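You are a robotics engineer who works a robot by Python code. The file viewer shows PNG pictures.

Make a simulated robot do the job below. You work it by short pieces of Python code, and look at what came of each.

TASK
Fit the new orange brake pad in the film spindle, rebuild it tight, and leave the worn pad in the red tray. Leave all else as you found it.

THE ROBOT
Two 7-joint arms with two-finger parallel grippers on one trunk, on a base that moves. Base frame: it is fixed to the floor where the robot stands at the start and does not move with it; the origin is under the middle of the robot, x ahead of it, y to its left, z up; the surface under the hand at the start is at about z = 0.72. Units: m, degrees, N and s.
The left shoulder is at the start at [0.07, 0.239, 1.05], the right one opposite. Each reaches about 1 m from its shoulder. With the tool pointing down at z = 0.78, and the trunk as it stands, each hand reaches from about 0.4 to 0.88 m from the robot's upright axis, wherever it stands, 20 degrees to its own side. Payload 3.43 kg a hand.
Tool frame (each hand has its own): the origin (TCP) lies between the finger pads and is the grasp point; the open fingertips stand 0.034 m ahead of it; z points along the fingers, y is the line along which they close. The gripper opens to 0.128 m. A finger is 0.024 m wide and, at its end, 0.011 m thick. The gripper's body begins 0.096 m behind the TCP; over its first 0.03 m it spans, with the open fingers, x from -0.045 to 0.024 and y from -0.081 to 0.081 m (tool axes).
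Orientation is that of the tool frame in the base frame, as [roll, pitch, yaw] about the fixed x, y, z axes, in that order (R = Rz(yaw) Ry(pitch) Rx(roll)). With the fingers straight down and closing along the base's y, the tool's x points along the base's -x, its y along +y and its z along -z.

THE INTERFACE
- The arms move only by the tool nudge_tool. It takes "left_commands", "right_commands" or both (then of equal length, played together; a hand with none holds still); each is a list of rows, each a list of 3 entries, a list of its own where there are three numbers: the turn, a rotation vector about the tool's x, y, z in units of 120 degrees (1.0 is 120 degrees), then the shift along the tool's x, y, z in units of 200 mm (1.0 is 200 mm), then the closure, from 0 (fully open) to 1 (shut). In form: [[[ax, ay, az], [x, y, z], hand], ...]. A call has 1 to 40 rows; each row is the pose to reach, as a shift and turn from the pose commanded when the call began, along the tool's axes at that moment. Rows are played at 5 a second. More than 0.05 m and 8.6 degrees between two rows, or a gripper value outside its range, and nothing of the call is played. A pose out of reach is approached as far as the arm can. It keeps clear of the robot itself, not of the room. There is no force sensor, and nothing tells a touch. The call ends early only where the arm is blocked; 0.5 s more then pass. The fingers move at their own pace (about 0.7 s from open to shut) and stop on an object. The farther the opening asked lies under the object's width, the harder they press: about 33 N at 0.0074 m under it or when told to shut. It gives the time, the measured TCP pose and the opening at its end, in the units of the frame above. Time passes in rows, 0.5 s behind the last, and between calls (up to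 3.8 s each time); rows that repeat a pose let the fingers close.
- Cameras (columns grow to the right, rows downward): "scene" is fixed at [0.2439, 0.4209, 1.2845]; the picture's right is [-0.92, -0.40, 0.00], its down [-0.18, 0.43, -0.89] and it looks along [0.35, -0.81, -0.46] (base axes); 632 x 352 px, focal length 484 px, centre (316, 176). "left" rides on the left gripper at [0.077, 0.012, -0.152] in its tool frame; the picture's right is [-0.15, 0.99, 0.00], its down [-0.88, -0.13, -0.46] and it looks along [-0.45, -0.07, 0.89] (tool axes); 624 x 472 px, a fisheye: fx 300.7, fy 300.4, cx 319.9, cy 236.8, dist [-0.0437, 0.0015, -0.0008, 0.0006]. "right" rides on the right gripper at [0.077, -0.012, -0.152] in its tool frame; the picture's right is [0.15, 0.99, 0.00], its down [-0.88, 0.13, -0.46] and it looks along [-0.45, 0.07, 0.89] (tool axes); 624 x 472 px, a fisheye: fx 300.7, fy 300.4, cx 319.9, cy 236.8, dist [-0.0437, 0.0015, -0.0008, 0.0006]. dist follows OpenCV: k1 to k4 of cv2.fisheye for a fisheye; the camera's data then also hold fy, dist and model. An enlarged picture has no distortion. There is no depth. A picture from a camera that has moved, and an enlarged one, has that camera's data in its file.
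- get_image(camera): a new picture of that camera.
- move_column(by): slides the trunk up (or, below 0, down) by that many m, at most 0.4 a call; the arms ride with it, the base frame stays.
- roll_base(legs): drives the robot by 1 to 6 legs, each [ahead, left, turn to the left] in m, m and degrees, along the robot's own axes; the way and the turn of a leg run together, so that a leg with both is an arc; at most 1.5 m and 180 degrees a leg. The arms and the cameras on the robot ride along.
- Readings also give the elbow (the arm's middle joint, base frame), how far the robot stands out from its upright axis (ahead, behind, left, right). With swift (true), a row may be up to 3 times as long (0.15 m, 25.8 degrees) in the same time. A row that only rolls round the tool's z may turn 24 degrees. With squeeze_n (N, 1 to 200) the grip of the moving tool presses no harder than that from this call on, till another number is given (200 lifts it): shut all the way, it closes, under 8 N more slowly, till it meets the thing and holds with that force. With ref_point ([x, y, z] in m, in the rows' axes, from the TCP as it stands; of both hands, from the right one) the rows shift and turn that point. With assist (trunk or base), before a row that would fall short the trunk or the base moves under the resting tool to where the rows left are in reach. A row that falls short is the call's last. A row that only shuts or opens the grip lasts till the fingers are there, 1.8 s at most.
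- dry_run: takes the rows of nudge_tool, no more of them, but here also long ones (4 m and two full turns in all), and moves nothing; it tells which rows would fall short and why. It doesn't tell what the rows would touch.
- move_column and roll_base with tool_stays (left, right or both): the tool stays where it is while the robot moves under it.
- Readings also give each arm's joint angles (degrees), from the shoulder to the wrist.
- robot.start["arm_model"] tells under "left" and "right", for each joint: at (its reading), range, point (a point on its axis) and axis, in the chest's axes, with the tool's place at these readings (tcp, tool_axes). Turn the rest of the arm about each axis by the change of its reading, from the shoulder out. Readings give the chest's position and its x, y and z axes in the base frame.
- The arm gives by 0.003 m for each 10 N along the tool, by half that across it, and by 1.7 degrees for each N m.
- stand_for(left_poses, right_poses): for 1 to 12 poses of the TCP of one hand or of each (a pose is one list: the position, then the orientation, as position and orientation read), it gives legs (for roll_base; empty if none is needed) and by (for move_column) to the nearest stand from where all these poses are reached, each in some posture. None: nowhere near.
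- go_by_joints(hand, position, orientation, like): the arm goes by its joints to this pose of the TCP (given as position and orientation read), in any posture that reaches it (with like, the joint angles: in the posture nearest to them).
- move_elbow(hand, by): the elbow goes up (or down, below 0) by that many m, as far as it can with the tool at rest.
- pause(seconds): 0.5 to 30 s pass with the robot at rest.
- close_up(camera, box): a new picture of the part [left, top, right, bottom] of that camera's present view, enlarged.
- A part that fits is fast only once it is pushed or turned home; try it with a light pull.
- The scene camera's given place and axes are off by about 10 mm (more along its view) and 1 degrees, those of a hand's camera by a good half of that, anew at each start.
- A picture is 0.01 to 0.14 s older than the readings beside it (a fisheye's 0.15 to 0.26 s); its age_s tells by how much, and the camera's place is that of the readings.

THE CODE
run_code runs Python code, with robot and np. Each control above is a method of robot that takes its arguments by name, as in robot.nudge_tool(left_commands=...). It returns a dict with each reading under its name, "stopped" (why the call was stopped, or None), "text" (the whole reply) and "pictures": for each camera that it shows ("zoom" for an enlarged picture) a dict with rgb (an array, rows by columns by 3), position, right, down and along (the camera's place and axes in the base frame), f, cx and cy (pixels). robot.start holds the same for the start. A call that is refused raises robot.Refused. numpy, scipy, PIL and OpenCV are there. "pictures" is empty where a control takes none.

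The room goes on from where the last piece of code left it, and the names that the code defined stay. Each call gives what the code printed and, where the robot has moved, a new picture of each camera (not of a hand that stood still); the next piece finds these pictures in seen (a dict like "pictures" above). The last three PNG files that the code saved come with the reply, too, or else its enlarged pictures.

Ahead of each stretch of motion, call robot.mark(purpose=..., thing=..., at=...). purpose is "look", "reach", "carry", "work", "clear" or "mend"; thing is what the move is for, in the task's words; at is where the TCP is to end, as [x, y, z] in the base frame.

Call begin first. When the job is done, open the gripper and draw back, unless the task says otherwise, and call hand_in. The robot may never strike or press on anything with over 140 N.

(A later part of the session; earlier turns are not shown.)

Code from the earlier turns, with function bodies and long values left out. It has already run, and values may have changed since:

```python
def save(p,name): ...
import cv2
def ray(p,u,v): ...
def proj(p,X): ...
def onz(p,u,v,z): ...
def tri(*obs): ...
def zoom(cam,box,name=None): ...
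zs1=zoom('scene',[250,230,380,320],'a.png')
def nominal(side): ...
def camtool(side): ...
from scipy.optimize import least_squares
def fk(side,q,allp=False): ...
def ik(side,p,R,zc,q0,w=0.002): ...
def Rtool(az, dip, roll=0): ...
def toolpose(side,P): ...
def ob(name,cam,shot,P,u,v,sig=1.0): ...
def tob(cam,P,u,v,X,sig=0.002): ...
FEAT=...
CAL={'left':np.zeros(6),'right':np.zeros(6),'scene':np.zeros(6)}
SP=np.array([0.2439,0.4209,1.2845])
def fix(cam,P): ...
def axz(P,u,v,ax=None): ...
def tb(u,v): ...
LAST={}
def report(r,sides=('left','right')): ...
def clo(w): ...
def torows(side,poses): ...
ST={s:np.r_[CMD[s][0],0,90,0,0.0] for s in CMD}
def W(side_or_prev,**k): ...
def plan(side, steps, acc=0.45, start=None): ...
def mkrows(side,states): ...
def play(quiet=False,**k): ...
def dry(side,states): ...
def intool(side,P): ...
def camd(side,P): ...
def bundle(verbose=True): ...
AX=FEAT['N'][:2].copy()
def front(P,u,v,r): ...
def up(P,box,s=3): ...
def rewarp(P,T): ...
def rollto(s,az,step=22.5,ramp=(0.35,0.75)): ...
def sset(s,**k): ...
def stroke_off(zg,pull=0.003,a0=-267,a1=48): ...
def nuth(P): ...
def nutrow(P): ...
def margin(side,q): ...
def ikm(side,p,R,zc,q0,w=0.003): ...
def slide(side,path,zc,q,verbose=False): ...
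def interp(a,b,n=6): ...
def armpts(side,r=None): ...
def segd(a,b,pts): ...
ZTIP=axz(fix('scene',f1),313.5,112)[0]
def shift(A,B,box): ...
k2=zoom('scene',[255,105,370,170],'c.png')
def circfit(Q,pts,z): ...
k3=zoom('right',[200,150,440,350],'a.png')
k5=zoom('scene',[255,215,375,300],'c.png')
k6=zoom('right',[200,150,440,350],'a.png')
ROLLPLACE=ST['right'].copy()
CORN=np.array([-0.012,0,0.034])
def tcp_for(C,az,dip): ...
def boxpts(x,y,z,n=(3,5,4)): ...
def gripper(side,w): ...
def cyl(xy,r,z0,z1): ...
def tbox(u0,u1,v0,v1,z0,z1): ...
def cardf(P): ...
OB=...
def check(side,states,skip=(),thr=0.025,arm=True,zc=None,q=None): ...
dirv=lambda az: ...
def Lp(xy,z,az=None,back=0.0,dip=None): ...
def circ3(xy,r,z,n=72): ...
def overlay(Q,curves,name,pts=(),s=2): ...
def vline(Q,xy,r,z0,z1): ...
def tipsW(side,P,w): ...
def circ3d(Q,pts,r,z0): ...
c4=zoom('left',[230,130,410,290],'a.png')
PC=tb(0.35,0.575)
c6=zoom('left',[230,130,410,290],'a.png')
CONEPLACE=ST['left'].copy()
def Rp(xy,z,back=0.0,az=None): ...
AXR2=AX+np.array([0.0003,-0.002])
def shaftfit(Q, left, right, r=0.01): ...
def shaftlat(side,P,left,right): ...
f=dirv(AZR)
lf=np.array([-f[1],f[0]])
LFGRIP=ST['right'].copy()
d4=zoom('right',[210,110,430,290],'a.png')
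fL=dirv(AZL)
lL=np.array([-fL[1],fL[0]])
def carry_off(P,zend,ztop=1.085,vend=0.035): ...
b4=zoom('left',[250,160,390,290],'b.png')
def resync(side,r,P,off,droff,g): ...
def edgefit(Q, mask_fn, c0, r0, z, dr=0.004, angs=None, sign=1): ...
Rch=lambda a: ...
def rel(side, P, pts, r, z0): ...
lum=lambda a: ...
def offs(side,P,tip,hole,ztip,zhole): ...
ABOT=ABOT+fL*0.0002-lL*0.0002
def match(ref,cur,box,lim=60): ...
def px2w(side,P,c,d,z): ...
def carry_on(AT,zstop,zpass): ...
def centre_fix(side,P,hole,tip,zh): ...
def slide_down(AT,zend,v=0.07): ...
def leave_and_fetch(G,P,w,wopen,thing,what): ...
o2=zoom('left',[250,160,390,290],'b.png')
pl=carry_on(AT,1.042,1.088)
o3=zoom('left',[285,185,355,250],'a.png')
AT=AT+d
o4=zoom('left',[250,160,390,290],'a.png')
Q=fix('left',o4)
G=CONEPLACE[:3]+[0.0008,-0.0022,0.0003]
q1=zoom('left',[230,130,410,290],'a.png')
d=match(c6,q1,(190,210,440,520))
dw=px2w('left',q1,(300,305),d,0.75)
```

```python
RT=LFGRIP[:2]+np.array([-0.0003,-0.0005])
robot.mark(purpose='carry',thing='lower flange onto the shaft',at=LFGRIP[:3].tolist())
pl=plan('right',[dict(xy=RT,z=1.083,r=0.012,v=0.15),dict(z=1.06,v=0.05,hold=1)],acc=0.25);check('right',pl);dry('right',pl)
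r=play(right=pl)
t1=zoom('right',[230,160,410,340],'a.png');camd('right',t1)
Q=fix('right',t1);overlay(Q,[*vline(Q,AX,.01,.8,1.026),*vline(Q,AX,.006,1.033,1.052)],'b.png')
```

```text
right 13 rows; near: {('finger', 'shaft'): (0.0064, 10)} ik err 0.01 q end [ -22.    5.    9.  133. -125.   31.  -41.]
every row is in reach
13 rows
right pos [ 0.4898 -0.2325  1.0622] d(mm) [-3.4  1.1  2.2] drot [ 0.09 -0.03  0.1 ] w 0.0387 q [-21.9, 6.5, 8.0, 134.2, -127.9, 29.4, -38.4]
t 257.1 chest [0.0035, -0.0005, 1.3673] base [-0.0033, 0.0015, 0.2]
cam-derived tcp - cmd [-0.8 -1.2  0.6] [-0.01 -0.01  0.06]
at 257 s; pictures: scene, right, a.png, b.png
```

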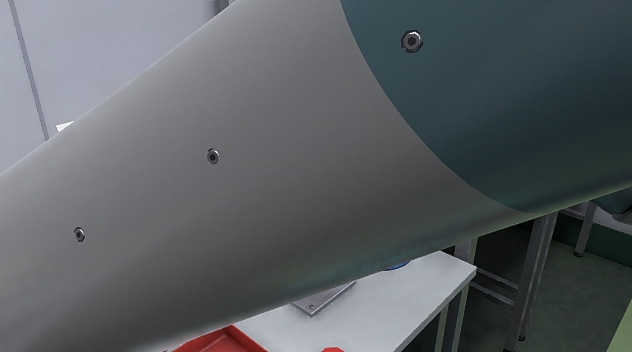

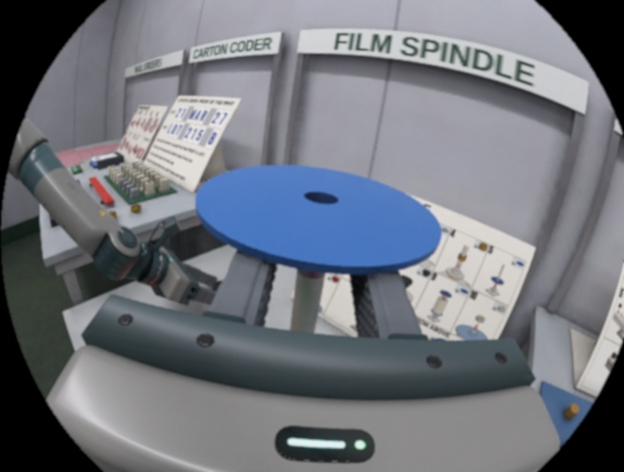

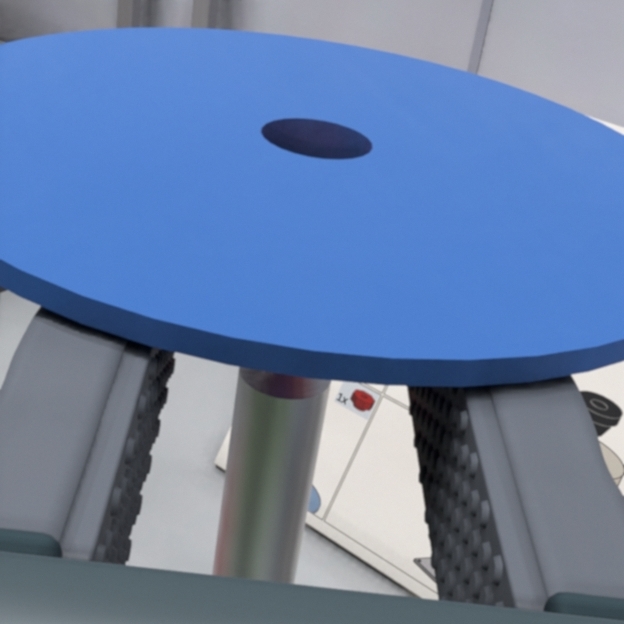

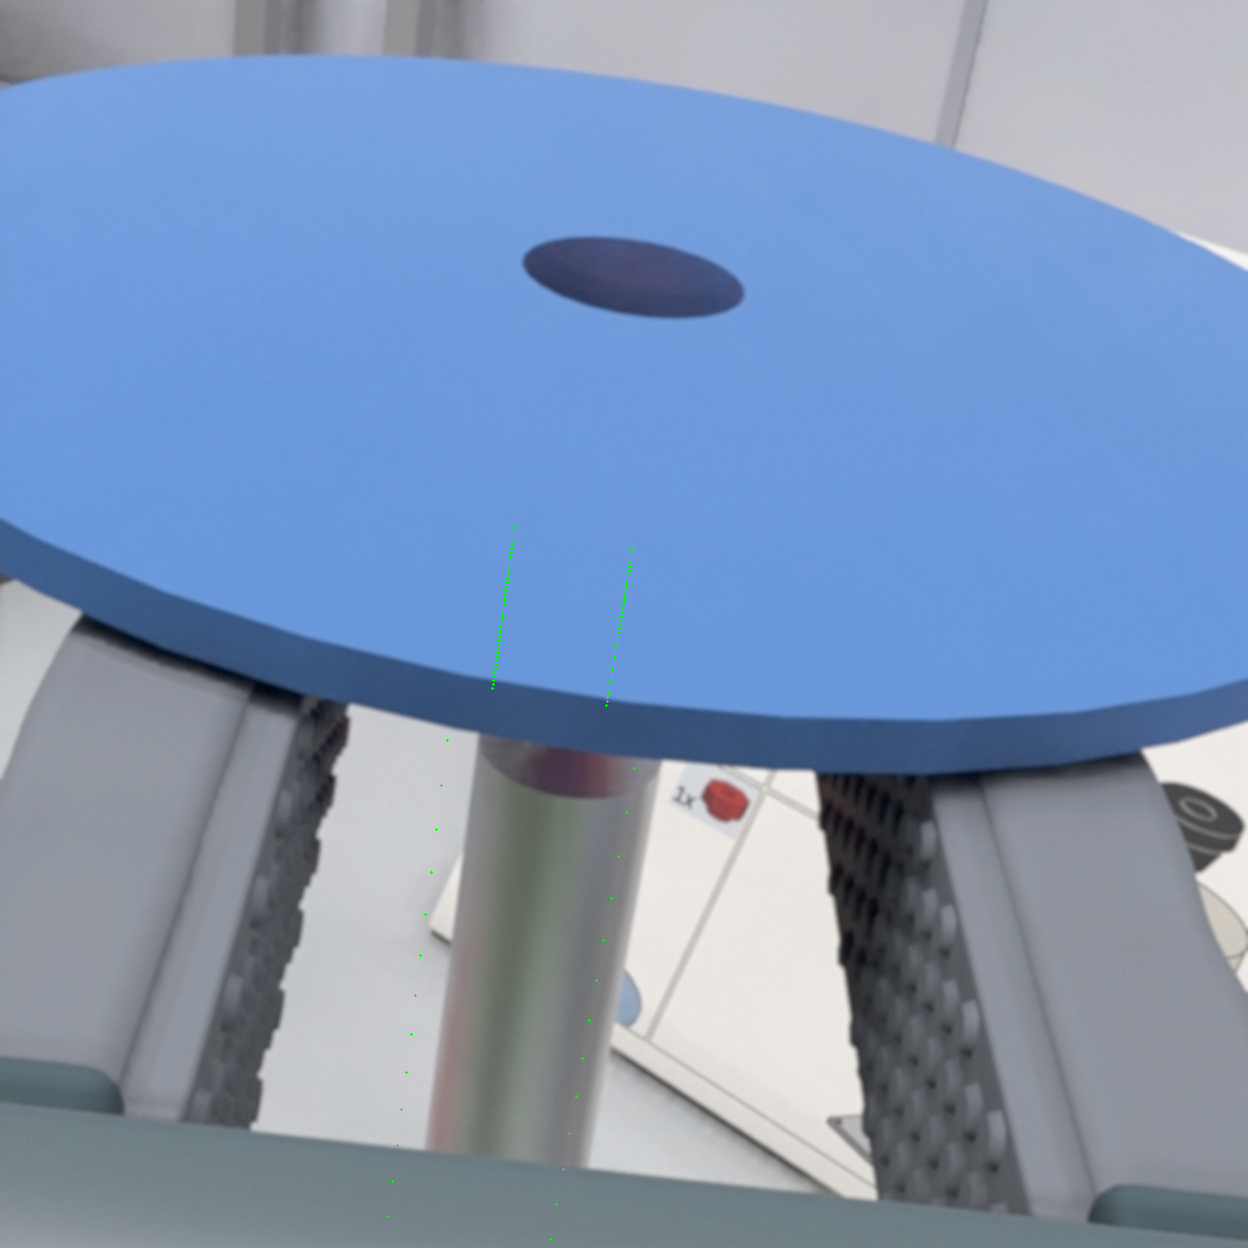

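```python
Q=fix('right',t1);m,D=shaftfit(Q,[(238,380),(226,480),(214,572)],[(329,388),(312,485),(294,578)])
t,Rt=toolpose('right',t1);zfl=t[2]+(0.8114-0.7921)
ch,rh,_=circfit(Q,[(261,131),(373,146),(305,118),(335,159)],zfl);cf,rf,_=circfit(Q,[(150,27),(470,73),(450,359),(160,320),(600,350),(30,277),(590,115)],zfl)
o=Q['position'][:2];e=np.array([np.cos(m),np.sin(m)]);Xf=onz(Q,290,398,1.0266)[:2]+0.01*e
print('hole',ch,rh,'rim',cf,rf,'shaft by width',o+D*e,'by taper',Xf)
for X in (o+D*e,Xf): print((X-ch)@f,(X-ch)@lf)
```

```text
hole [ 0.5107 -0.2287] 0.010612553874948704 rim [ 0.5108 -0.2288] 0.07518701386542694 shaft by width [ 0.5177 -0.2281] by taper [ 0.5133 -0.2309]
0.006881747097754293 -0.0015548990855192779
0.00184708089739357 -0.0028953939053956994
at 257 s; pictures: none, as the robot has not moved
```

```python
RT=RT+f*0.0012-lf*0.0013
r=play(right=plan('right',[dict(xy=RT,z=1.05,v=0.03,r=0.003),dict(z=1.029,v=0.03,hold=1)],acc=0.15))
t2=zoom('right',[290,170,355,225],'a.png');camd('right',t2)
```

```text
8 rows
right pos [ 0.4933 -0.2344  1.032 ] d(mm) [-1.5  0.1  3. ] drot [ 0.08 -0.06  0.2 ] w 0.0387 q [-23.0, 9.9, 4.7, 129.4, -124.3, 22.1, -42.0]
t 258.9 chest [0.0035, -0.0007, 1.3676] base [-0.0033, 0.0015, 0.2]
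cam-derived tcp - cmd [0.5 0.2 3.5] [ 0.04 -0.05  0.16]
at 259 s; pictures: scene, right, a.png
```

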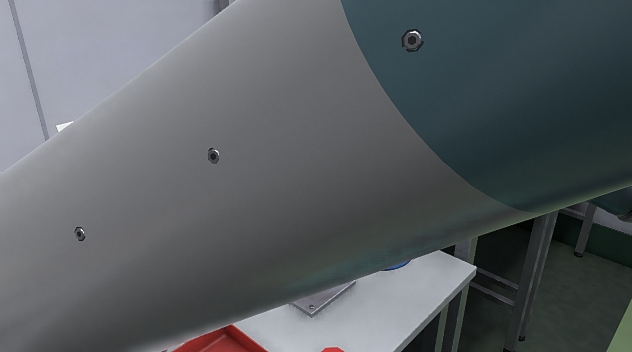

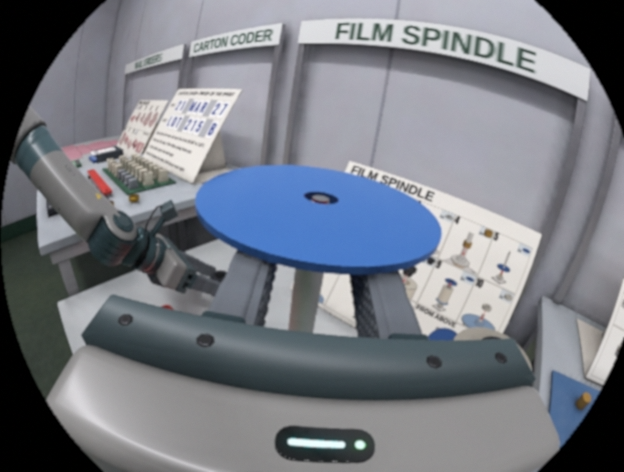

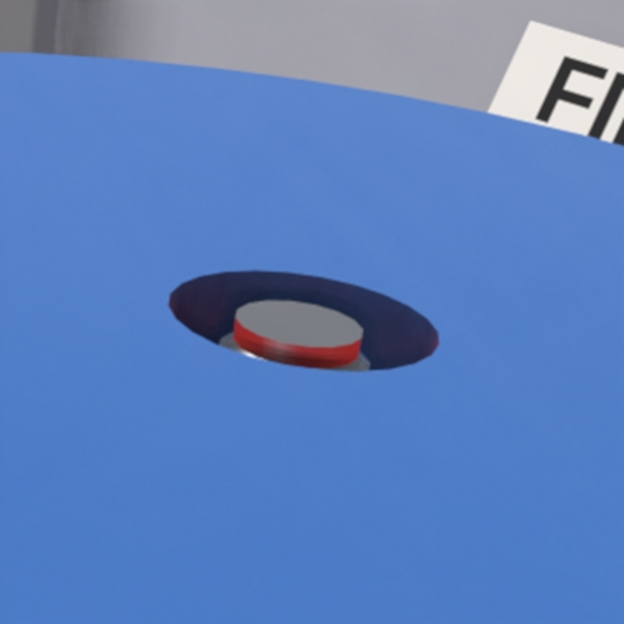

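```python
def shaft_edges(side,P,X,zs,r=0.01):
    Q=fix(side,P);o=Q['position'][:2];e=X-o;D=np.linalg.norm(e);e/=D;n=np.array([-e[1],e[0]]);im=Q['rgb'].astype(np.float32);out={1:[],-1:[]}
    for z in zs:
        for sg in(1,-1):
            ss=sg*np.linspace(r-0.002,r+0.002,161);uv=proj(Q,np.c_[X[0]+ss*n[0],X[1]+ss*n[1],np.full(161,z)]).astype(np.float32)
            v=cv2.remap(im,uv[:,0][None],uv[:,1][None],cv2.INTER_LINEAR)[0];g=np.linalg.norm(v[8:]-v[:-8],axis=1);w=np.maximum(g-0.7*g.max(),0)
            out[sg].append((ss[4:-4]*w).sum()/w.sum())
    a,b=np.median(out[1]),np.median(out[-1]);D2=r/np.sin((np.arctan(a/D)-np.arctan(b/D))/2)
    print('half widths',np.std(out[1]).round(5),np.std(out[-1]).round(5),'dist',round(D2,4),'side',round((a+b)/2,4));return o+e*D2+n*(a+b)/2
t3=zoom('right',[270,255,345,335],'a.png')
for P,zs,zt_ in ((t3,np.linspace(0.975,0.995,12),None),(d4,np.linspace(0.83,0.87,12),None)):
    t,Rt=toolpose('right',P);X=shaft_edges('right',P,t[:2]+f*0.0195-lf*0.0003,zs);print((X-t[:2])@f,(X-t[:2])@lf)
t,Rt=toolpose('right',t1);print('hole',(ch-t[:2])@f,(ch-t[:2])@lf)
```

```text
half widths 1e-05 0.00084 dist 0.171 side 0.0007
0.019414140928608298 0.0004349412909071572
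half widths 3e-05 0.00069 dist 0.1745 side 0.0002
0.023081328039822907 -0.0003111188937427184
hole 0.019193539642825094 0.00013508462148245022
at 259 s; pictures: a.png
```

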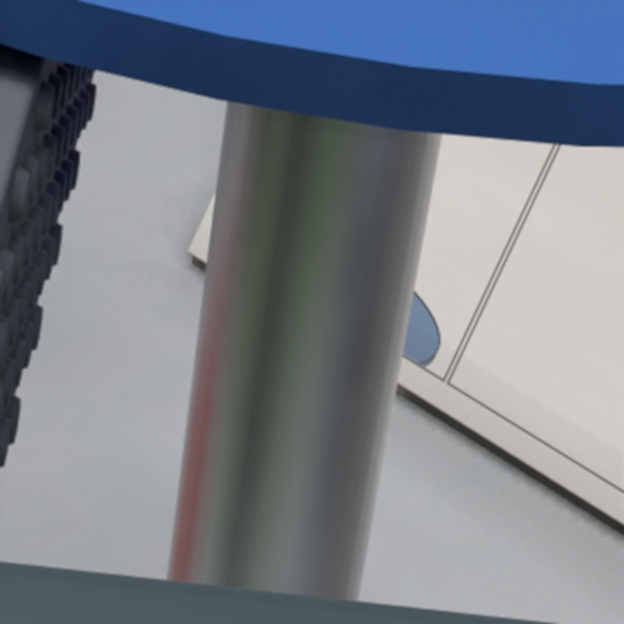

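```python
RT=RT-f*0.0018+lf*0.0003
r=play(right=plan('right',[dict(xy=RT,z=1.027,v=0.02,r=0.001),dict(z=0.985,v=0.025)],acc=0.1))
t4=zoom('right',[290,160,355,225],'a.png');camd('right',t4)
```

```text
11 rows
right pos [ 0.4917 -0.2342  0.9872] d(mm) [-1.2  0.5  2.2] drot [ 0.19 -0.06 -0.  ] w 0.0387 q [-24.3, 17.0, -2.4, 122.5, -116.9, 9.3, -48.2]
t 261.5 chest [0.0035, -0.0007, 1.3676] base [-0.0033, 0.0015, 0.2]
cam-derived tcp - cmd [ 0.3 -0.2  2. ] [ 0.1 -0.   0.1]
at 261 s; pictures: scene, right, a.png
```

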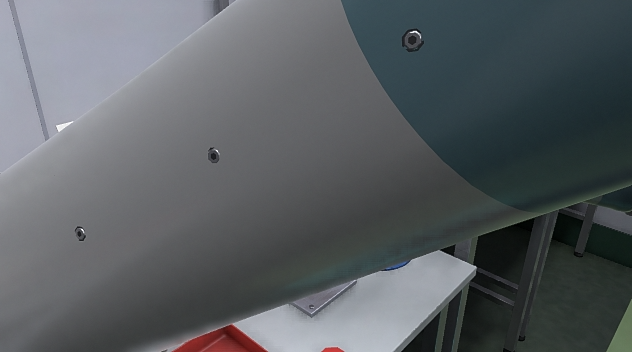

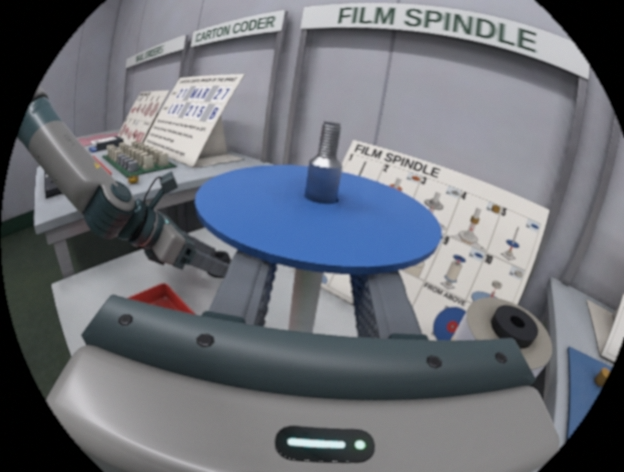

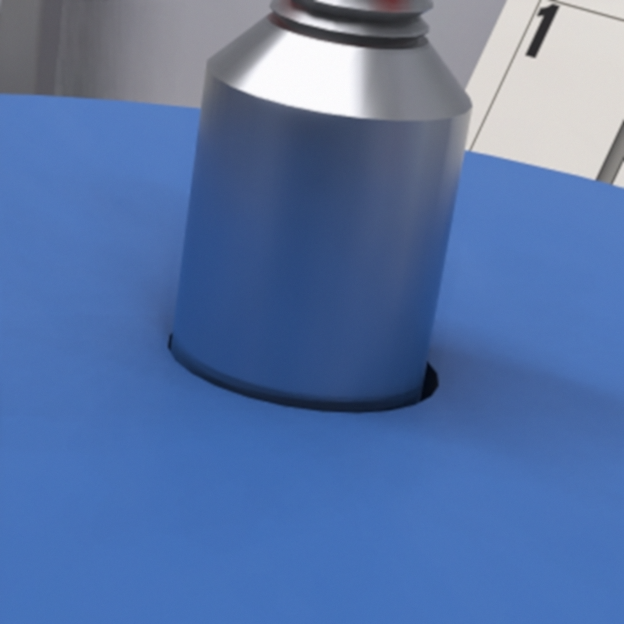

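```python
RB=LFGRIP[:2]-lf*0.0004
pl=plan('right',[dict(xy=RT+lf*0.0003,z=0.97,v=0.05,r=0.004),dict(xy=RB,z=0.802,v=0.06,r=0.004),dict(z=0.7902,v=0.025)],acc=0.12);dry('right',pl)
r=play(right=pl)
t5=zoom('right',[210,110,430,290],'a.png');camd('right',t5)
print(match(d4,t5,(420,20,620,220)),match(d4,t5,(130,195,230,240)))
```

```text
every row is in reach
20 rows
right pos [ 0.4926 -0.2322  0.7928] d(mm) [-1.   1.3  2.6] drot [ 0.07 -0.07 -0.  ] w 0.0387 q [-8.5, 32.7, -40.5, 85.1, -127.3, -36.4, -26.1]
t 265.8 chest [0.0035, -0.002, 1.3672] base [-0.0033, 0.0015, 0.2]
cam-derived tcp - cmd [-0.3 -0.2  1.4] [ 0.19 -0.08  0.05]
(-2, 5, 0.98) (21, -35, 0.32)
at 266 s; pictures: scene, right, a.png
```

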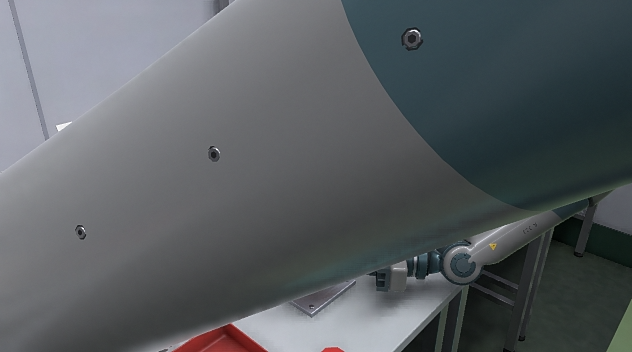

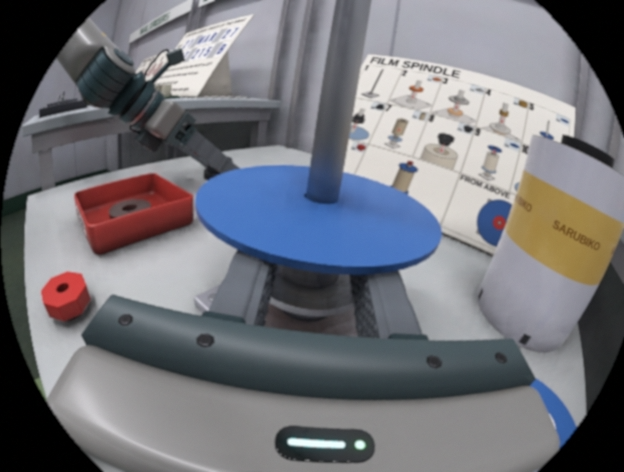

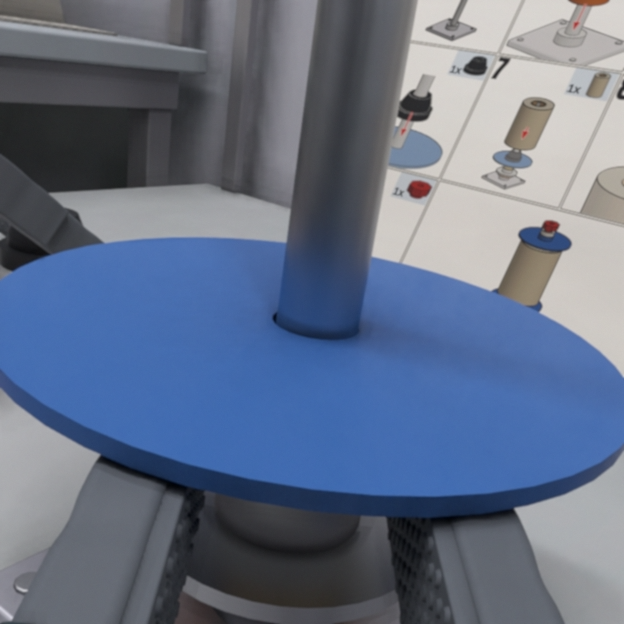

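```python
robot.mark(purpose='clear',thing='lower flange',at=Rp(AXR2,0.7925,back=0.098).tolist())
r=play(right=[sset(ST['right'],w=0.065)],quiet=True)
t6=zoom('right',[210,110,430,290],'b.png');camd('right',t6)
OB['lowflange']=cyl(AX,.075,.807,.8114)
pl=plan('right',[dict(p=Rp(AXR2,0.7905,back=0.085),v=0.1,r=0.012),dict(p=Rp(AXR2,0.80,back=0.104),v=0.1,r=0.01),dict(p=Rp(AXR2,0.89,back=0.11),dip=5,w=0.09,r=0.04,v=0.15),dict(p=np.r_[ROLLPLACE[:2],0.995],az=-19,dip=90,roll=0,w=0.128,r=0.03,om=41),dict(z=0.938,v=0.08,hold=1)])
check('right',pl);dry('right',pl)
robot.mark(purpose='reach',thing='film roll with its top cone',at=ROLLPLACE[:3].tolist())
r=play(right=pl)
u1=zoom('right',[200,130,440,330],'a.png');camd('right',u1)
```

```text
cam-derived tcp - cmd [0.3 1.  2.6] [ 0.15 -0.13  0.01]
right 34 rows; near: {('finger', 'shaft'): (0.0211, 0), ('finger', 'boss'): (0.0123, 0), ('finger', 'disc'): (0.0199, 0), ('finger', 'bushon'): (0.0141, 0), ('finger', 'lowflange'): (0.0037, 1), ('body', 'topfl'): (0.0222, 0), ('body', 'spacer'): (0.0231, 0), ('wrist', 'table'): (0.0212, 0), ('forearm', 'table'): (0.0218, 0), ('finger', 'roll'): (0.0045, 33)} ik err 30.65 q end [  94.   53. -129.   89.  -86.   54. -127.]
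every row is in reach
34 rows
right pos [ 0.5949 -0.4397  0.9379] d(mm) [-1.2 -0.1 -0.1] drot [-0.03 -0.09 -0.2 ] w 0.128 q [38.8, 49.9, -39.3, 90.7, -120.5, 96.2, -136.1]
t 273.8 chest [0.0058, -0.0039, 1.3677] base [-0.0033, 0.0015, 0.2]
cam-derived tcp - cmd [-0.  -0.4  0.1] [ 0.03 -0.25 -0.1 ]
at 274 s; pictures: scene, right, b.png, a.png
```

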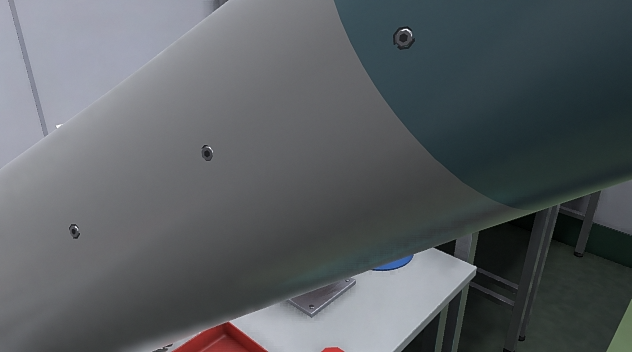

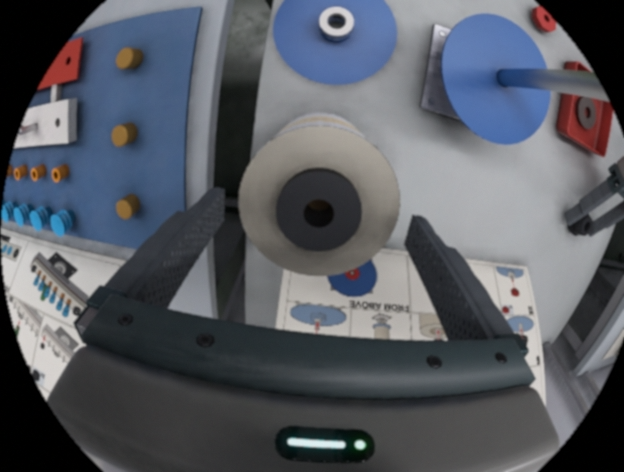

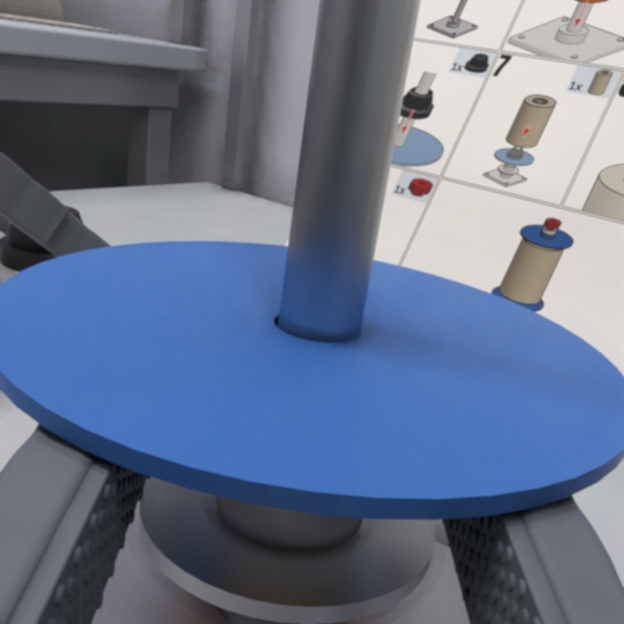

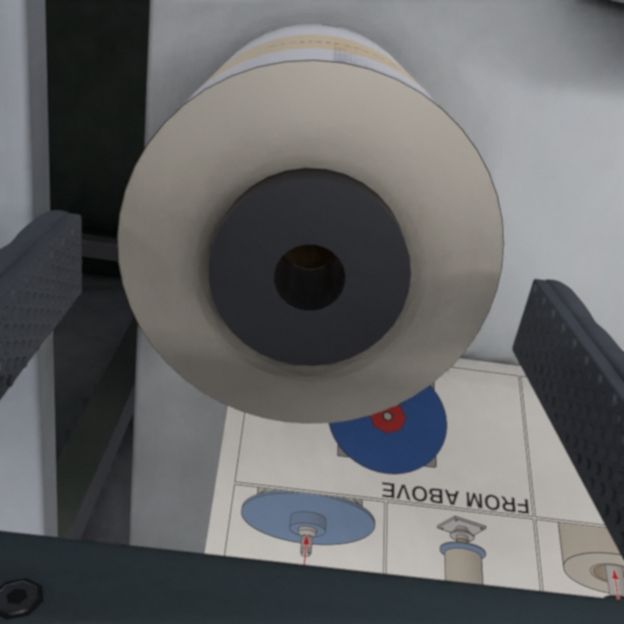

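```python
robot.mark(purpose='reach',thing='lower cone',at=ST['left'][:3].tolist())
s=sset(ST['left'],d=[*(fL*0.0005),-0.0003],w=0.072)
r=play(left=[s,s,sset(s,w=0)],quiet=True);print(LAST['left_grip_width'])
q2=zoom('left',[230,130,410,290],'b.png');camd('left',q2);print(match(c6,q2,(190,210,440,520)))
assert 0.055<LAST['left_grip_width']<0.063
OB.pop('cone');AT=AT+lL*0.0008
pl=carry_on(AT,1.0365,1.084);check('left',pl);dry('left',pl)
robot.mark(purpose='carry',thing='lower cone onto the shaft',at=Lp(AT,0.812).tolist())
r=play(left=pl)
q3=zoom('left',[285,170,355,240],'a.png');camd('left',q3);q4=zoom('scene',[275,85,345,145],'c.png')
```

```text
0.0589
cam-derived tcp - cmd [-1.8  4.9  2.2] [0.05 0.33 0.16]
(1, 6, 0.94)
left 25 rows; near: {('finger', 'table'): (0.007, 0), ('finger', 'shaft'): (0.0037, 22)} ik err 0.0 q end [  78.   -8. -106.  112.   22.  -91.  -79.]
every row is in reach
25 rows
left pos [ 0.4965 -0.2202  1.0655] d(mm) [ 0.1  4.3 -1.4] drot [0.01 0.32 0.14] w 0.0589 q [89.1, -11.5, -115.5, 113.1, 28.0, -85.1, -64.6]
t 280.9 chest [0.0066, -0.004, 1.3714] base [-0.0033, 0.0015, 0.2]
cam-derived tcp - cmd [ 0.5  5.1 -1. ] [0.05 0.32 0.25]
at 281 s; pictures: scene, left, b.png, a.png, c.png
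```

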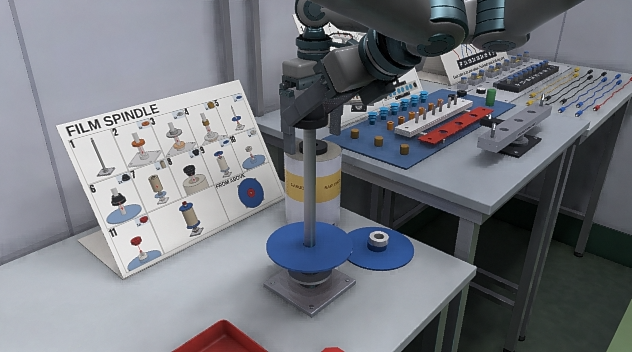

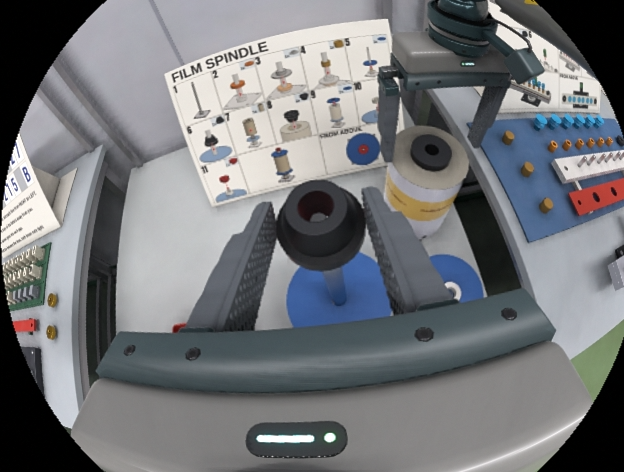

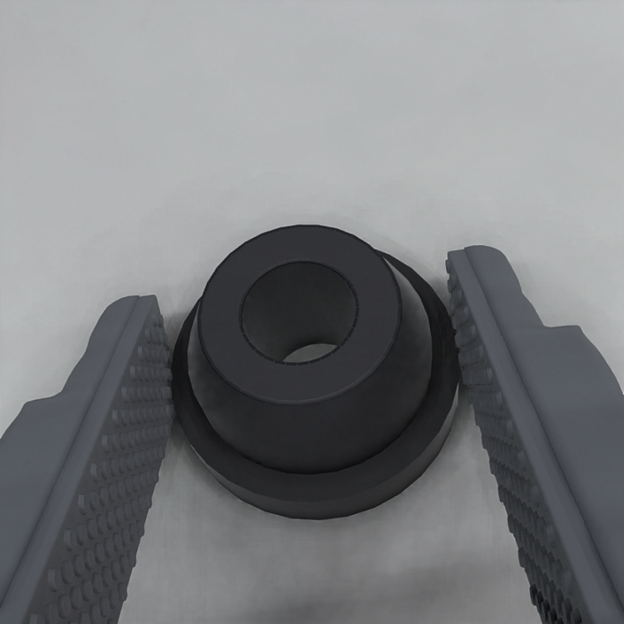

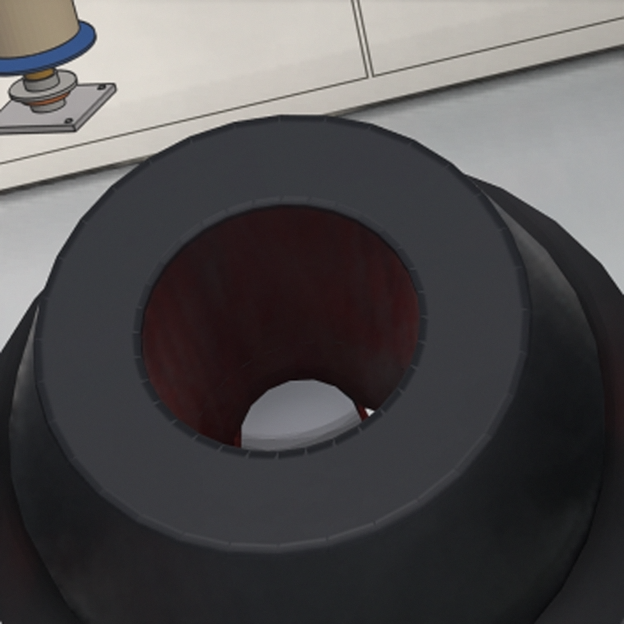

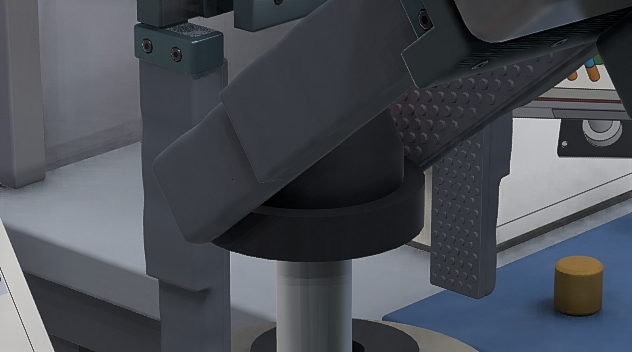

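```python
Q=fix('left',q3);x,e=circ3d(Q,[(141,338),(420,320),(290,204),(275,452),(185,240),(385,245)],0.01065,1.068);print(x,e)
ct,rt,_=circfit(Q,[(241,434),(360,410),(303,379),(252,402),(338,388)],ZTIP);d=ct-x[:2];print(rt,d@fL,d@lL)
assert np.linalg.norm(d)<0.003
AT=AT+d*0.7
DB=np.array([0.0013,-0.0003])
r=play(left=slide_down(AT,0.8115))
q5=zoom('left',[230,130,410,290],'a.png');camd('left',q5);q6=zoom('scene',[260,205,360,270],'b.png')
print(match(c4,q5,(545,20,620,130)))
```

```text
[ 0.5131 -0.2265  1.0673] 0.00013856099027050083
0.00505174256334666 -0.0017146695511324735 0.00010687353731728304
24 rows
left pos [ 0.4955 -0.2186  0.8434] d(mm) [-0.9  5.5  1.5] drot [ 0.14  0.15 -0.22] w 0.0589 q [59.4, -8.4, -121.9, 89.9, 2.3, -75.2, -72.1]
t 286.1 chest [0.0038, -0.0028, 1.3671] base [-0.0033, 0.0015, 0.2]
cam-derived tcp - cmd [-3.6  4.6  1.6] [ 0.14  0.25 -0.26]
(1, 4, 0.97)
at 286 s; pictures: scene, left, a.png, b.png
```

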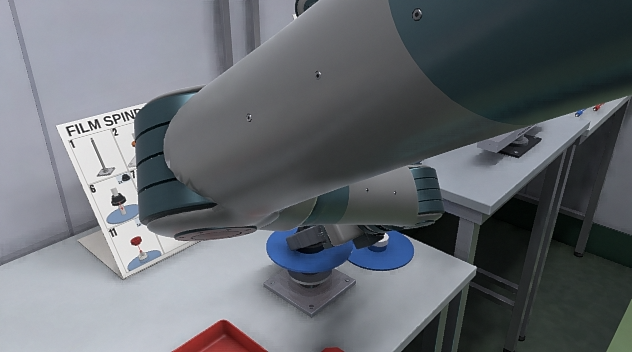

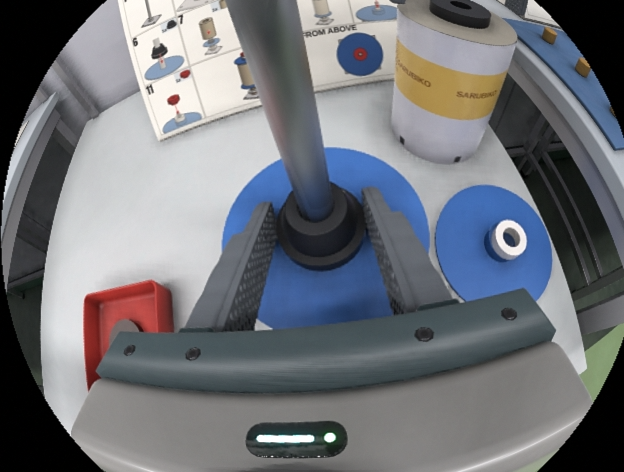

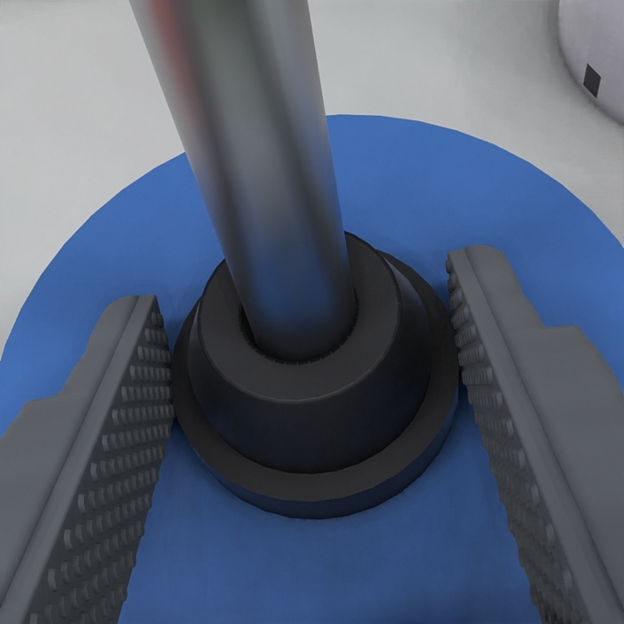

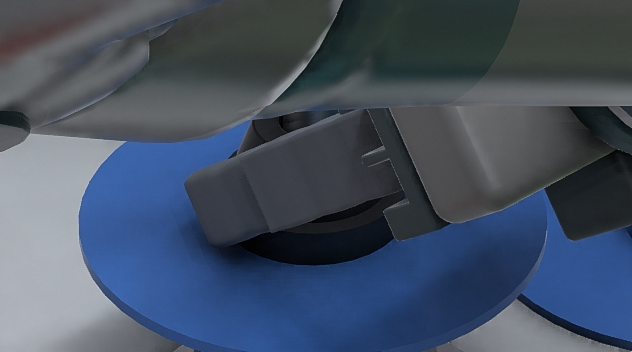

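```python
SC=SP+CAL['scene'][:3];OB['coneon']=cyl(AX,.03,.8114,.845)
def segseg(a,b,c,d):
    return segd(a,b,c+np.linspace(0,1,30)[:,None]*(d-c))
c0=ST['left'][:3]+Rtool(*ST['left'][3:6])@CORN;A=c0[:2]-0.002*fL
cands={}
for nm,p,az in (('a',[0.66,0.0,1.25],-55),('b',[0.70,-0.02,1.28],-45),('c',[0.62,0.02,1.28],-40),('d',[0.75,0.02,1.25],-40)):
    pl=plan('left',[dict(p=Lp(A,0.84,back=0.012),r=0.012,v=0.1),dict(p=Lp(A,0.875,back=0.09),r=0.035),dict(p=[0.47,-0.05,1.0],r=0.07),dict(p=p,az=az)],start=sset(ST['left'],w=0.082))
    q=np.array(LAST['left_joint angles']);dm=1
    for s in pl:
        q,e=ikm('left',s[:3],Rtool(*s[3:6]),1.369,q);P=fk('left',q,True)[2]+[0.006,0,1.369];dm=min(dm,segd(P[1],P[3],SC[None]))
    print(nm,q.round(0),round(e,2),P[3].round(2),'min to cam',round(dm,3),'view gap',round(min(segseg(P[1],P[3],SC,np.r_[AX,1.12]),segseg(P[3],P[5],SC,np.r_[AX,1.12])),3));cands[nm]=pl
```

```text
a [ 122.   27. -131.  112.   56.  -13. -117.] 0.0 [0.42 0.41 1.56] min to cam 0.124 view gap 0.179
b [ 112.   28. -112.  106.   64.  -33. -125.] 0.0 [0.44 0.41 1.51] min to cam 0.13 view gap 0.159
c [ 110.   36. -106.  125.   53.  -48. -111.] 0.0 [0.42 0.47 1.49] min to cam 0.126 view gap 0.145
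d [ 111.   28. -118.  100.   63.  -28. -124.] 0.0 [0.44 0.42 1.5 ] min to cam 0.124 view gap 0.154
at 286 s; pictures: none, as the robot has not moved
```

```python
robot.mark(purpose='clear',thing='lower cone',at=[0.70,-0.02,1.28])
r=play(left=[sset(ST['left'],w=0.082,d=[0,0,0.001])],quiet=True)
pl=plan('left',[dict(p=Lp(A,0.84,back=0.012),r=0.012,v=0.1),dict(p=Lp(A,0.875,back=0.09),r=0.035),dict(p=[0.47,-0.05,1.0],r=0.07),dict(p=[0.70,-0.01,1.28],az=-45)])
check('left',pl);dry('left',pl)
r=play(left=pl)
k5b=zoom('scene',[255,215,375,300],'a.png');print(match(k5,k5b,(215,20,380,170),20),match(k5,k5b,(100,170,470,300),20))
u1=zoom('right',[200,130,440,330],'b.png');Q=intool('right',u1)
print(circfit(Q,[(118,240),(504,238),(310,59),(310,423)],0.938-0.8897))
```

```text
left 19 rows; near: {('finger', 'lowflange'): (0.0088, 0), ('finger', 'coneon'): (0.0075, 0)} ik err 0.0 q end [ 113.   29. -113.  107.   65.  -32. -126.]
every row is in reach
19 rows
left pos [ 0.7008 -0.0069  1.2818] d(mm) [0.8 3.1 1.8] drot [-0.22  0.22 -0.09] w 0.0819 q [120.0, 26.9, -122.3, 107.7, 63.4, -24.8, -119.2]
t 291.1 chest [0.005, -0.0017, 1.368] base [-0.0033, 0.0015, 0.2]
(-2, 0, 0.92) (0, 0, 0.92)
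(array([0.0015, 0.001 ]), np.float64(0.05871831272337995), np.float64(2.205331285611476e-05))
at 291 s; pictures: scene, left, a.png, b.png
```

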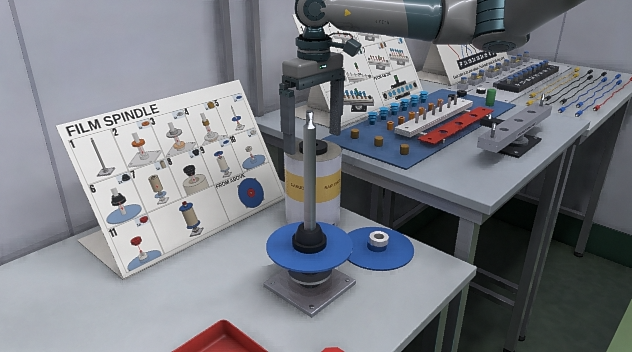

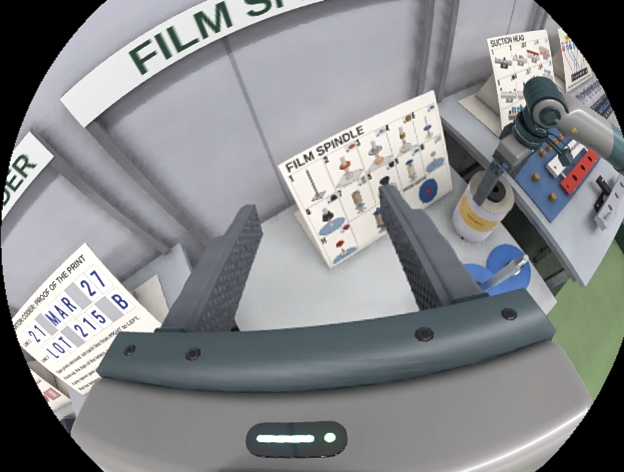

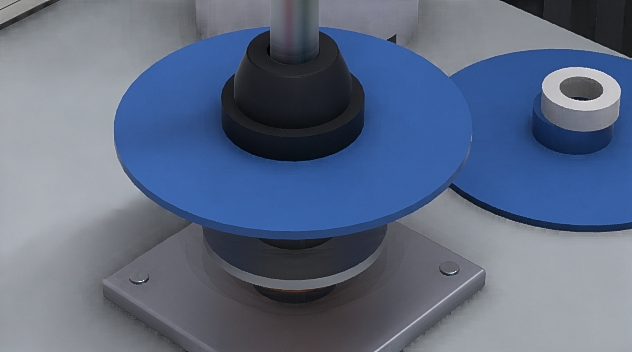

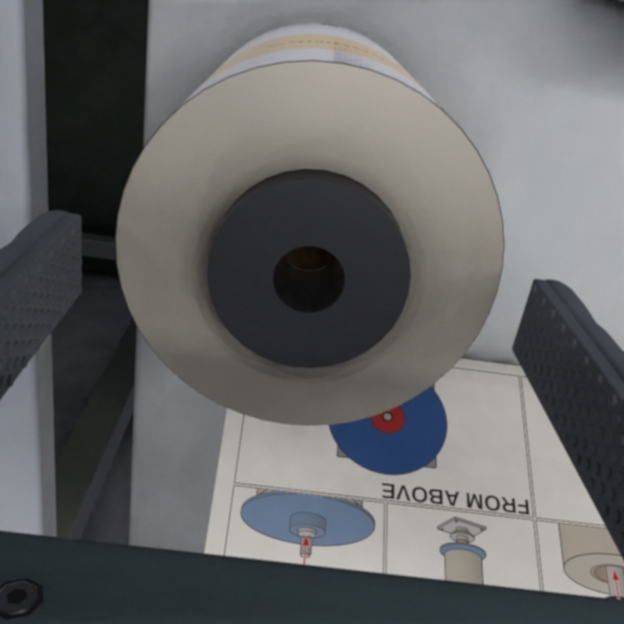

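```python
robot.mark(purpose='reach',thing='film roll with its top cone',at=ROLLPLACE[:3].tolist())
tx=-dirv(-19);ty=np.array([0.3256,0.9455])
xy=ST['right'][:2]+tx*0.0011+ty*0.0001
r=play(right=plan('right',[dict(xy=xy,z=0.877,v=0.07,hold=1),dict(w=0)]))
u2=zoom('right',[200,150,440,350],'a.png');camd('right',u2);print(match(k6,u2,(150,170,450,450)),match(k3,u2,(100,30,520,200)))
assert LAST['right_grip_width']>0.115
```

```text
8 rows
right pos [ 0.5941 -0.4394  0.8776] d(mm) [-1.  -0.3  0.6] drot [-0.   0.  -0.3] w 0.12 q [35.4, 47.4, -40.5, 85.3, -123.7, 90.0, -138.6]
t 293.6 chest [0.005, -0.0016, 1.3675] base [-0.0033, 0.0015, 0.2]
cam-derived tcp - cmd [0.9 0.7 0.6] [ 0.1  -0.09 -0.2 ]
(-1, 2, 0.95) (0, 1, 0.74)
at 294 s; pictures: scene, right, a.png
```

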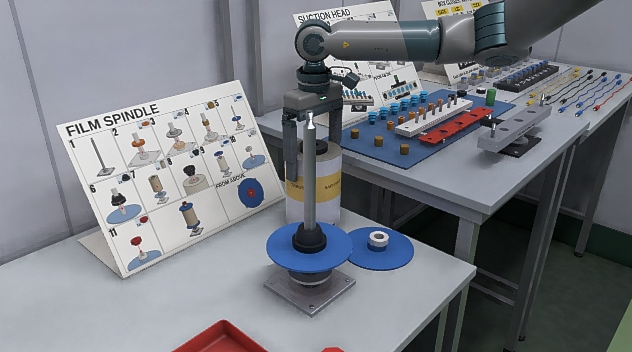

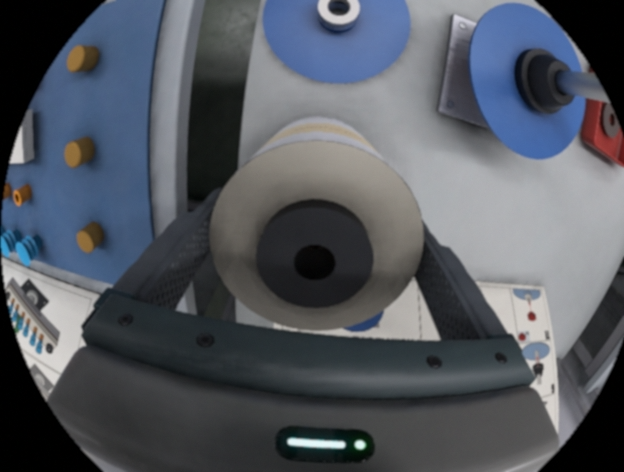

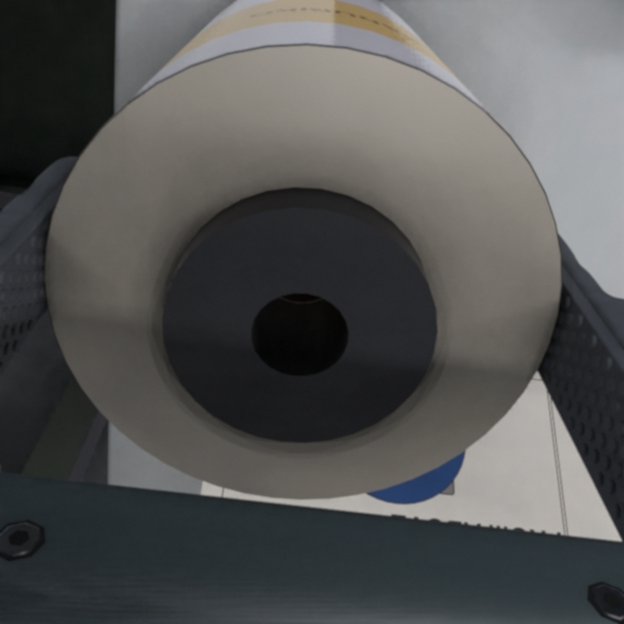

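```python
OB.pop('roll');AXR=np.array([0.5103,-0.2282])
pl=plan('right',[dict(z=1.24,r=0.07,v=0.15),dict(xy=AXR,z=1.238,r=0.012,v=0.15),dict(z=1.08,v=0.1,r=0.005),dict(z=1.047,v=0.035,hold=1)],acc=0.3);check('right',pl);dry('right',pl)
print(min(np.hypot(max(0,np.linalg.norm(s[:2]-AX)-0.07),max(0,s[2]-0.159-ZTIP)) for s in pl if np.linalg.norm(s[:2]-AX)>0.008))
robot.mark(purpose='carry',thing='film roll with its top cone onto the shaft',at=[*AXR,0.98])
r=play(right=pl)
u3=zoom('right',[280,225,350,295],'a.png');camd('right',u3);u4=zoom('scene',[250,85,370,250],'b.png')
```

```text
right 34 rows; near: {('finger', 'shaft'): (0.0062, 33)} ik err 0.0 q end [ 83.  48. -95. 120. -99.  83. -89.]
every row is in reach
0.02600402426622117
34 rows
right pos [ 0.5092 -0.2274  1.0485] d(mm) [-1.1  0.8  1.5] drot [ 0.09 -0.03 -0.2 ] w 0.1199 q [76.2, 48.5, -85.3, 121.2, -101.1, 89.6, -88.6]
t 301.1 chest [0.0071, -0.0015, 1.3666] base [-0.0033, 0.0015, 0.2]
cam-derived tcp - cmd [ 0.5 -0.   1.5] [ 0.28 -0.11 -0.1 ]
at 301 s; pictures: scene, right, a.png, b.png
```

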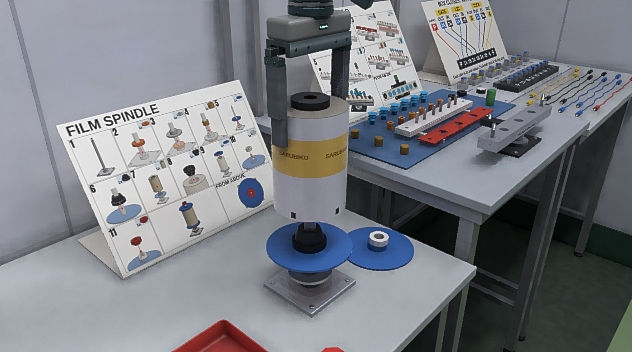

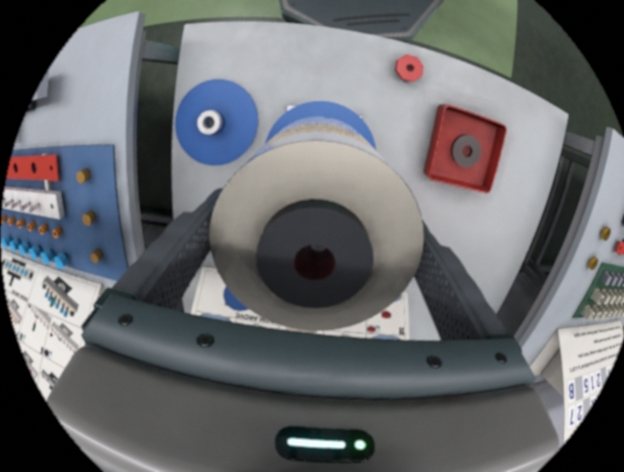

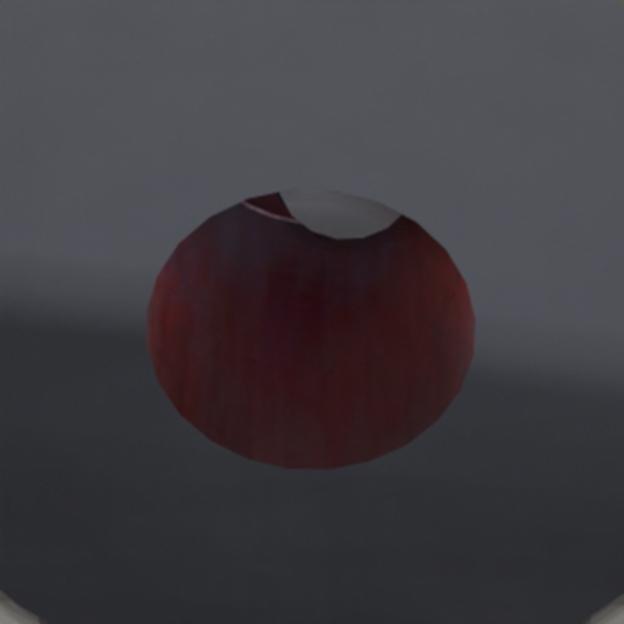

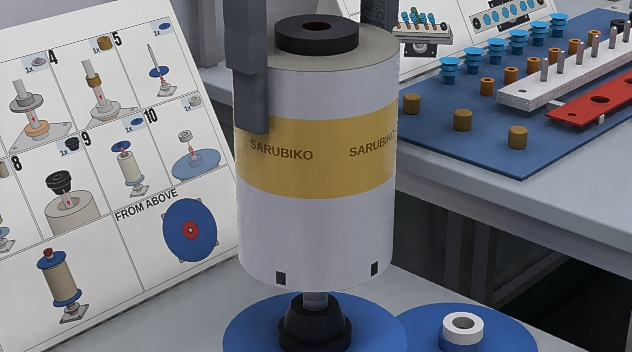

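```python
Q=fix('right',u3);t,Rt=toolpose('right',u3);zc_=t[2]+0.0235
ch,rh,_=circfit(Q,[(147,325),(475,322),(312,470),(310,189)],zc_)
X=np.array([onz(Q,*p,ZTIP)[:2] for p in [(280,192),(298,222),(343,239),(380,231),(402,215)]])
ct=least_squares(lambda c:np.linalg.norm(X-c,axis=1)-0.005,ch,x_scale=1e-3).x;d=ct-ch;print(rh,d,d@tx,d@ty)
assert np.linalg.norm(d)<0.004
AXR=AXR+d*0.9;print(AXR)
r=play(right=plan('right',[dict(xy=AXR,z=1.044,v=0.02,r=0.001),dict(z=1.01,v=0.03,r=0.004),dict(z=0.9785,v=0.03)],acc=0.12))
u5=zoom('right',[200,150,440,350],'a.png');camd('right',u5);u6=zoom('scene',[255,105,370,170],'b.png');u7=zoom('scene',[250,230,380,320],'c.png')
print(match(k2,u6,(200,20,400,275),30),match(zs1,u7,(150,20,440,130),30))
```

```text
0.010590203334184718 [-0.0005  0.0024] 0.0012845602724939397 0.0021114197230169347
[ 0.5098 -0.226 ]
13 rows
right pos [ 0.5083 -0.2247  0.981 ] d(mm) [-1.5  1.3  2.5] drot [ 0.09 -0.03 -0.2 ] w 0.1199 q [69.8, 47.2, -88.2, 118.0, -108.5, 84.8, -89.5]
t 304.1 chest [0.0068, -0.0013, 1.3667] base [-0.0033, 0.0015, 0.2]
cam-derived tcp - cmd [-1.2  1.8  2.2] [ 0.1   0.   -0.13]
(0, 0, 0.79) (1, 3, 0.95)
at 304 s; pictures: scene, right, a.png, b.png, c.png
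```

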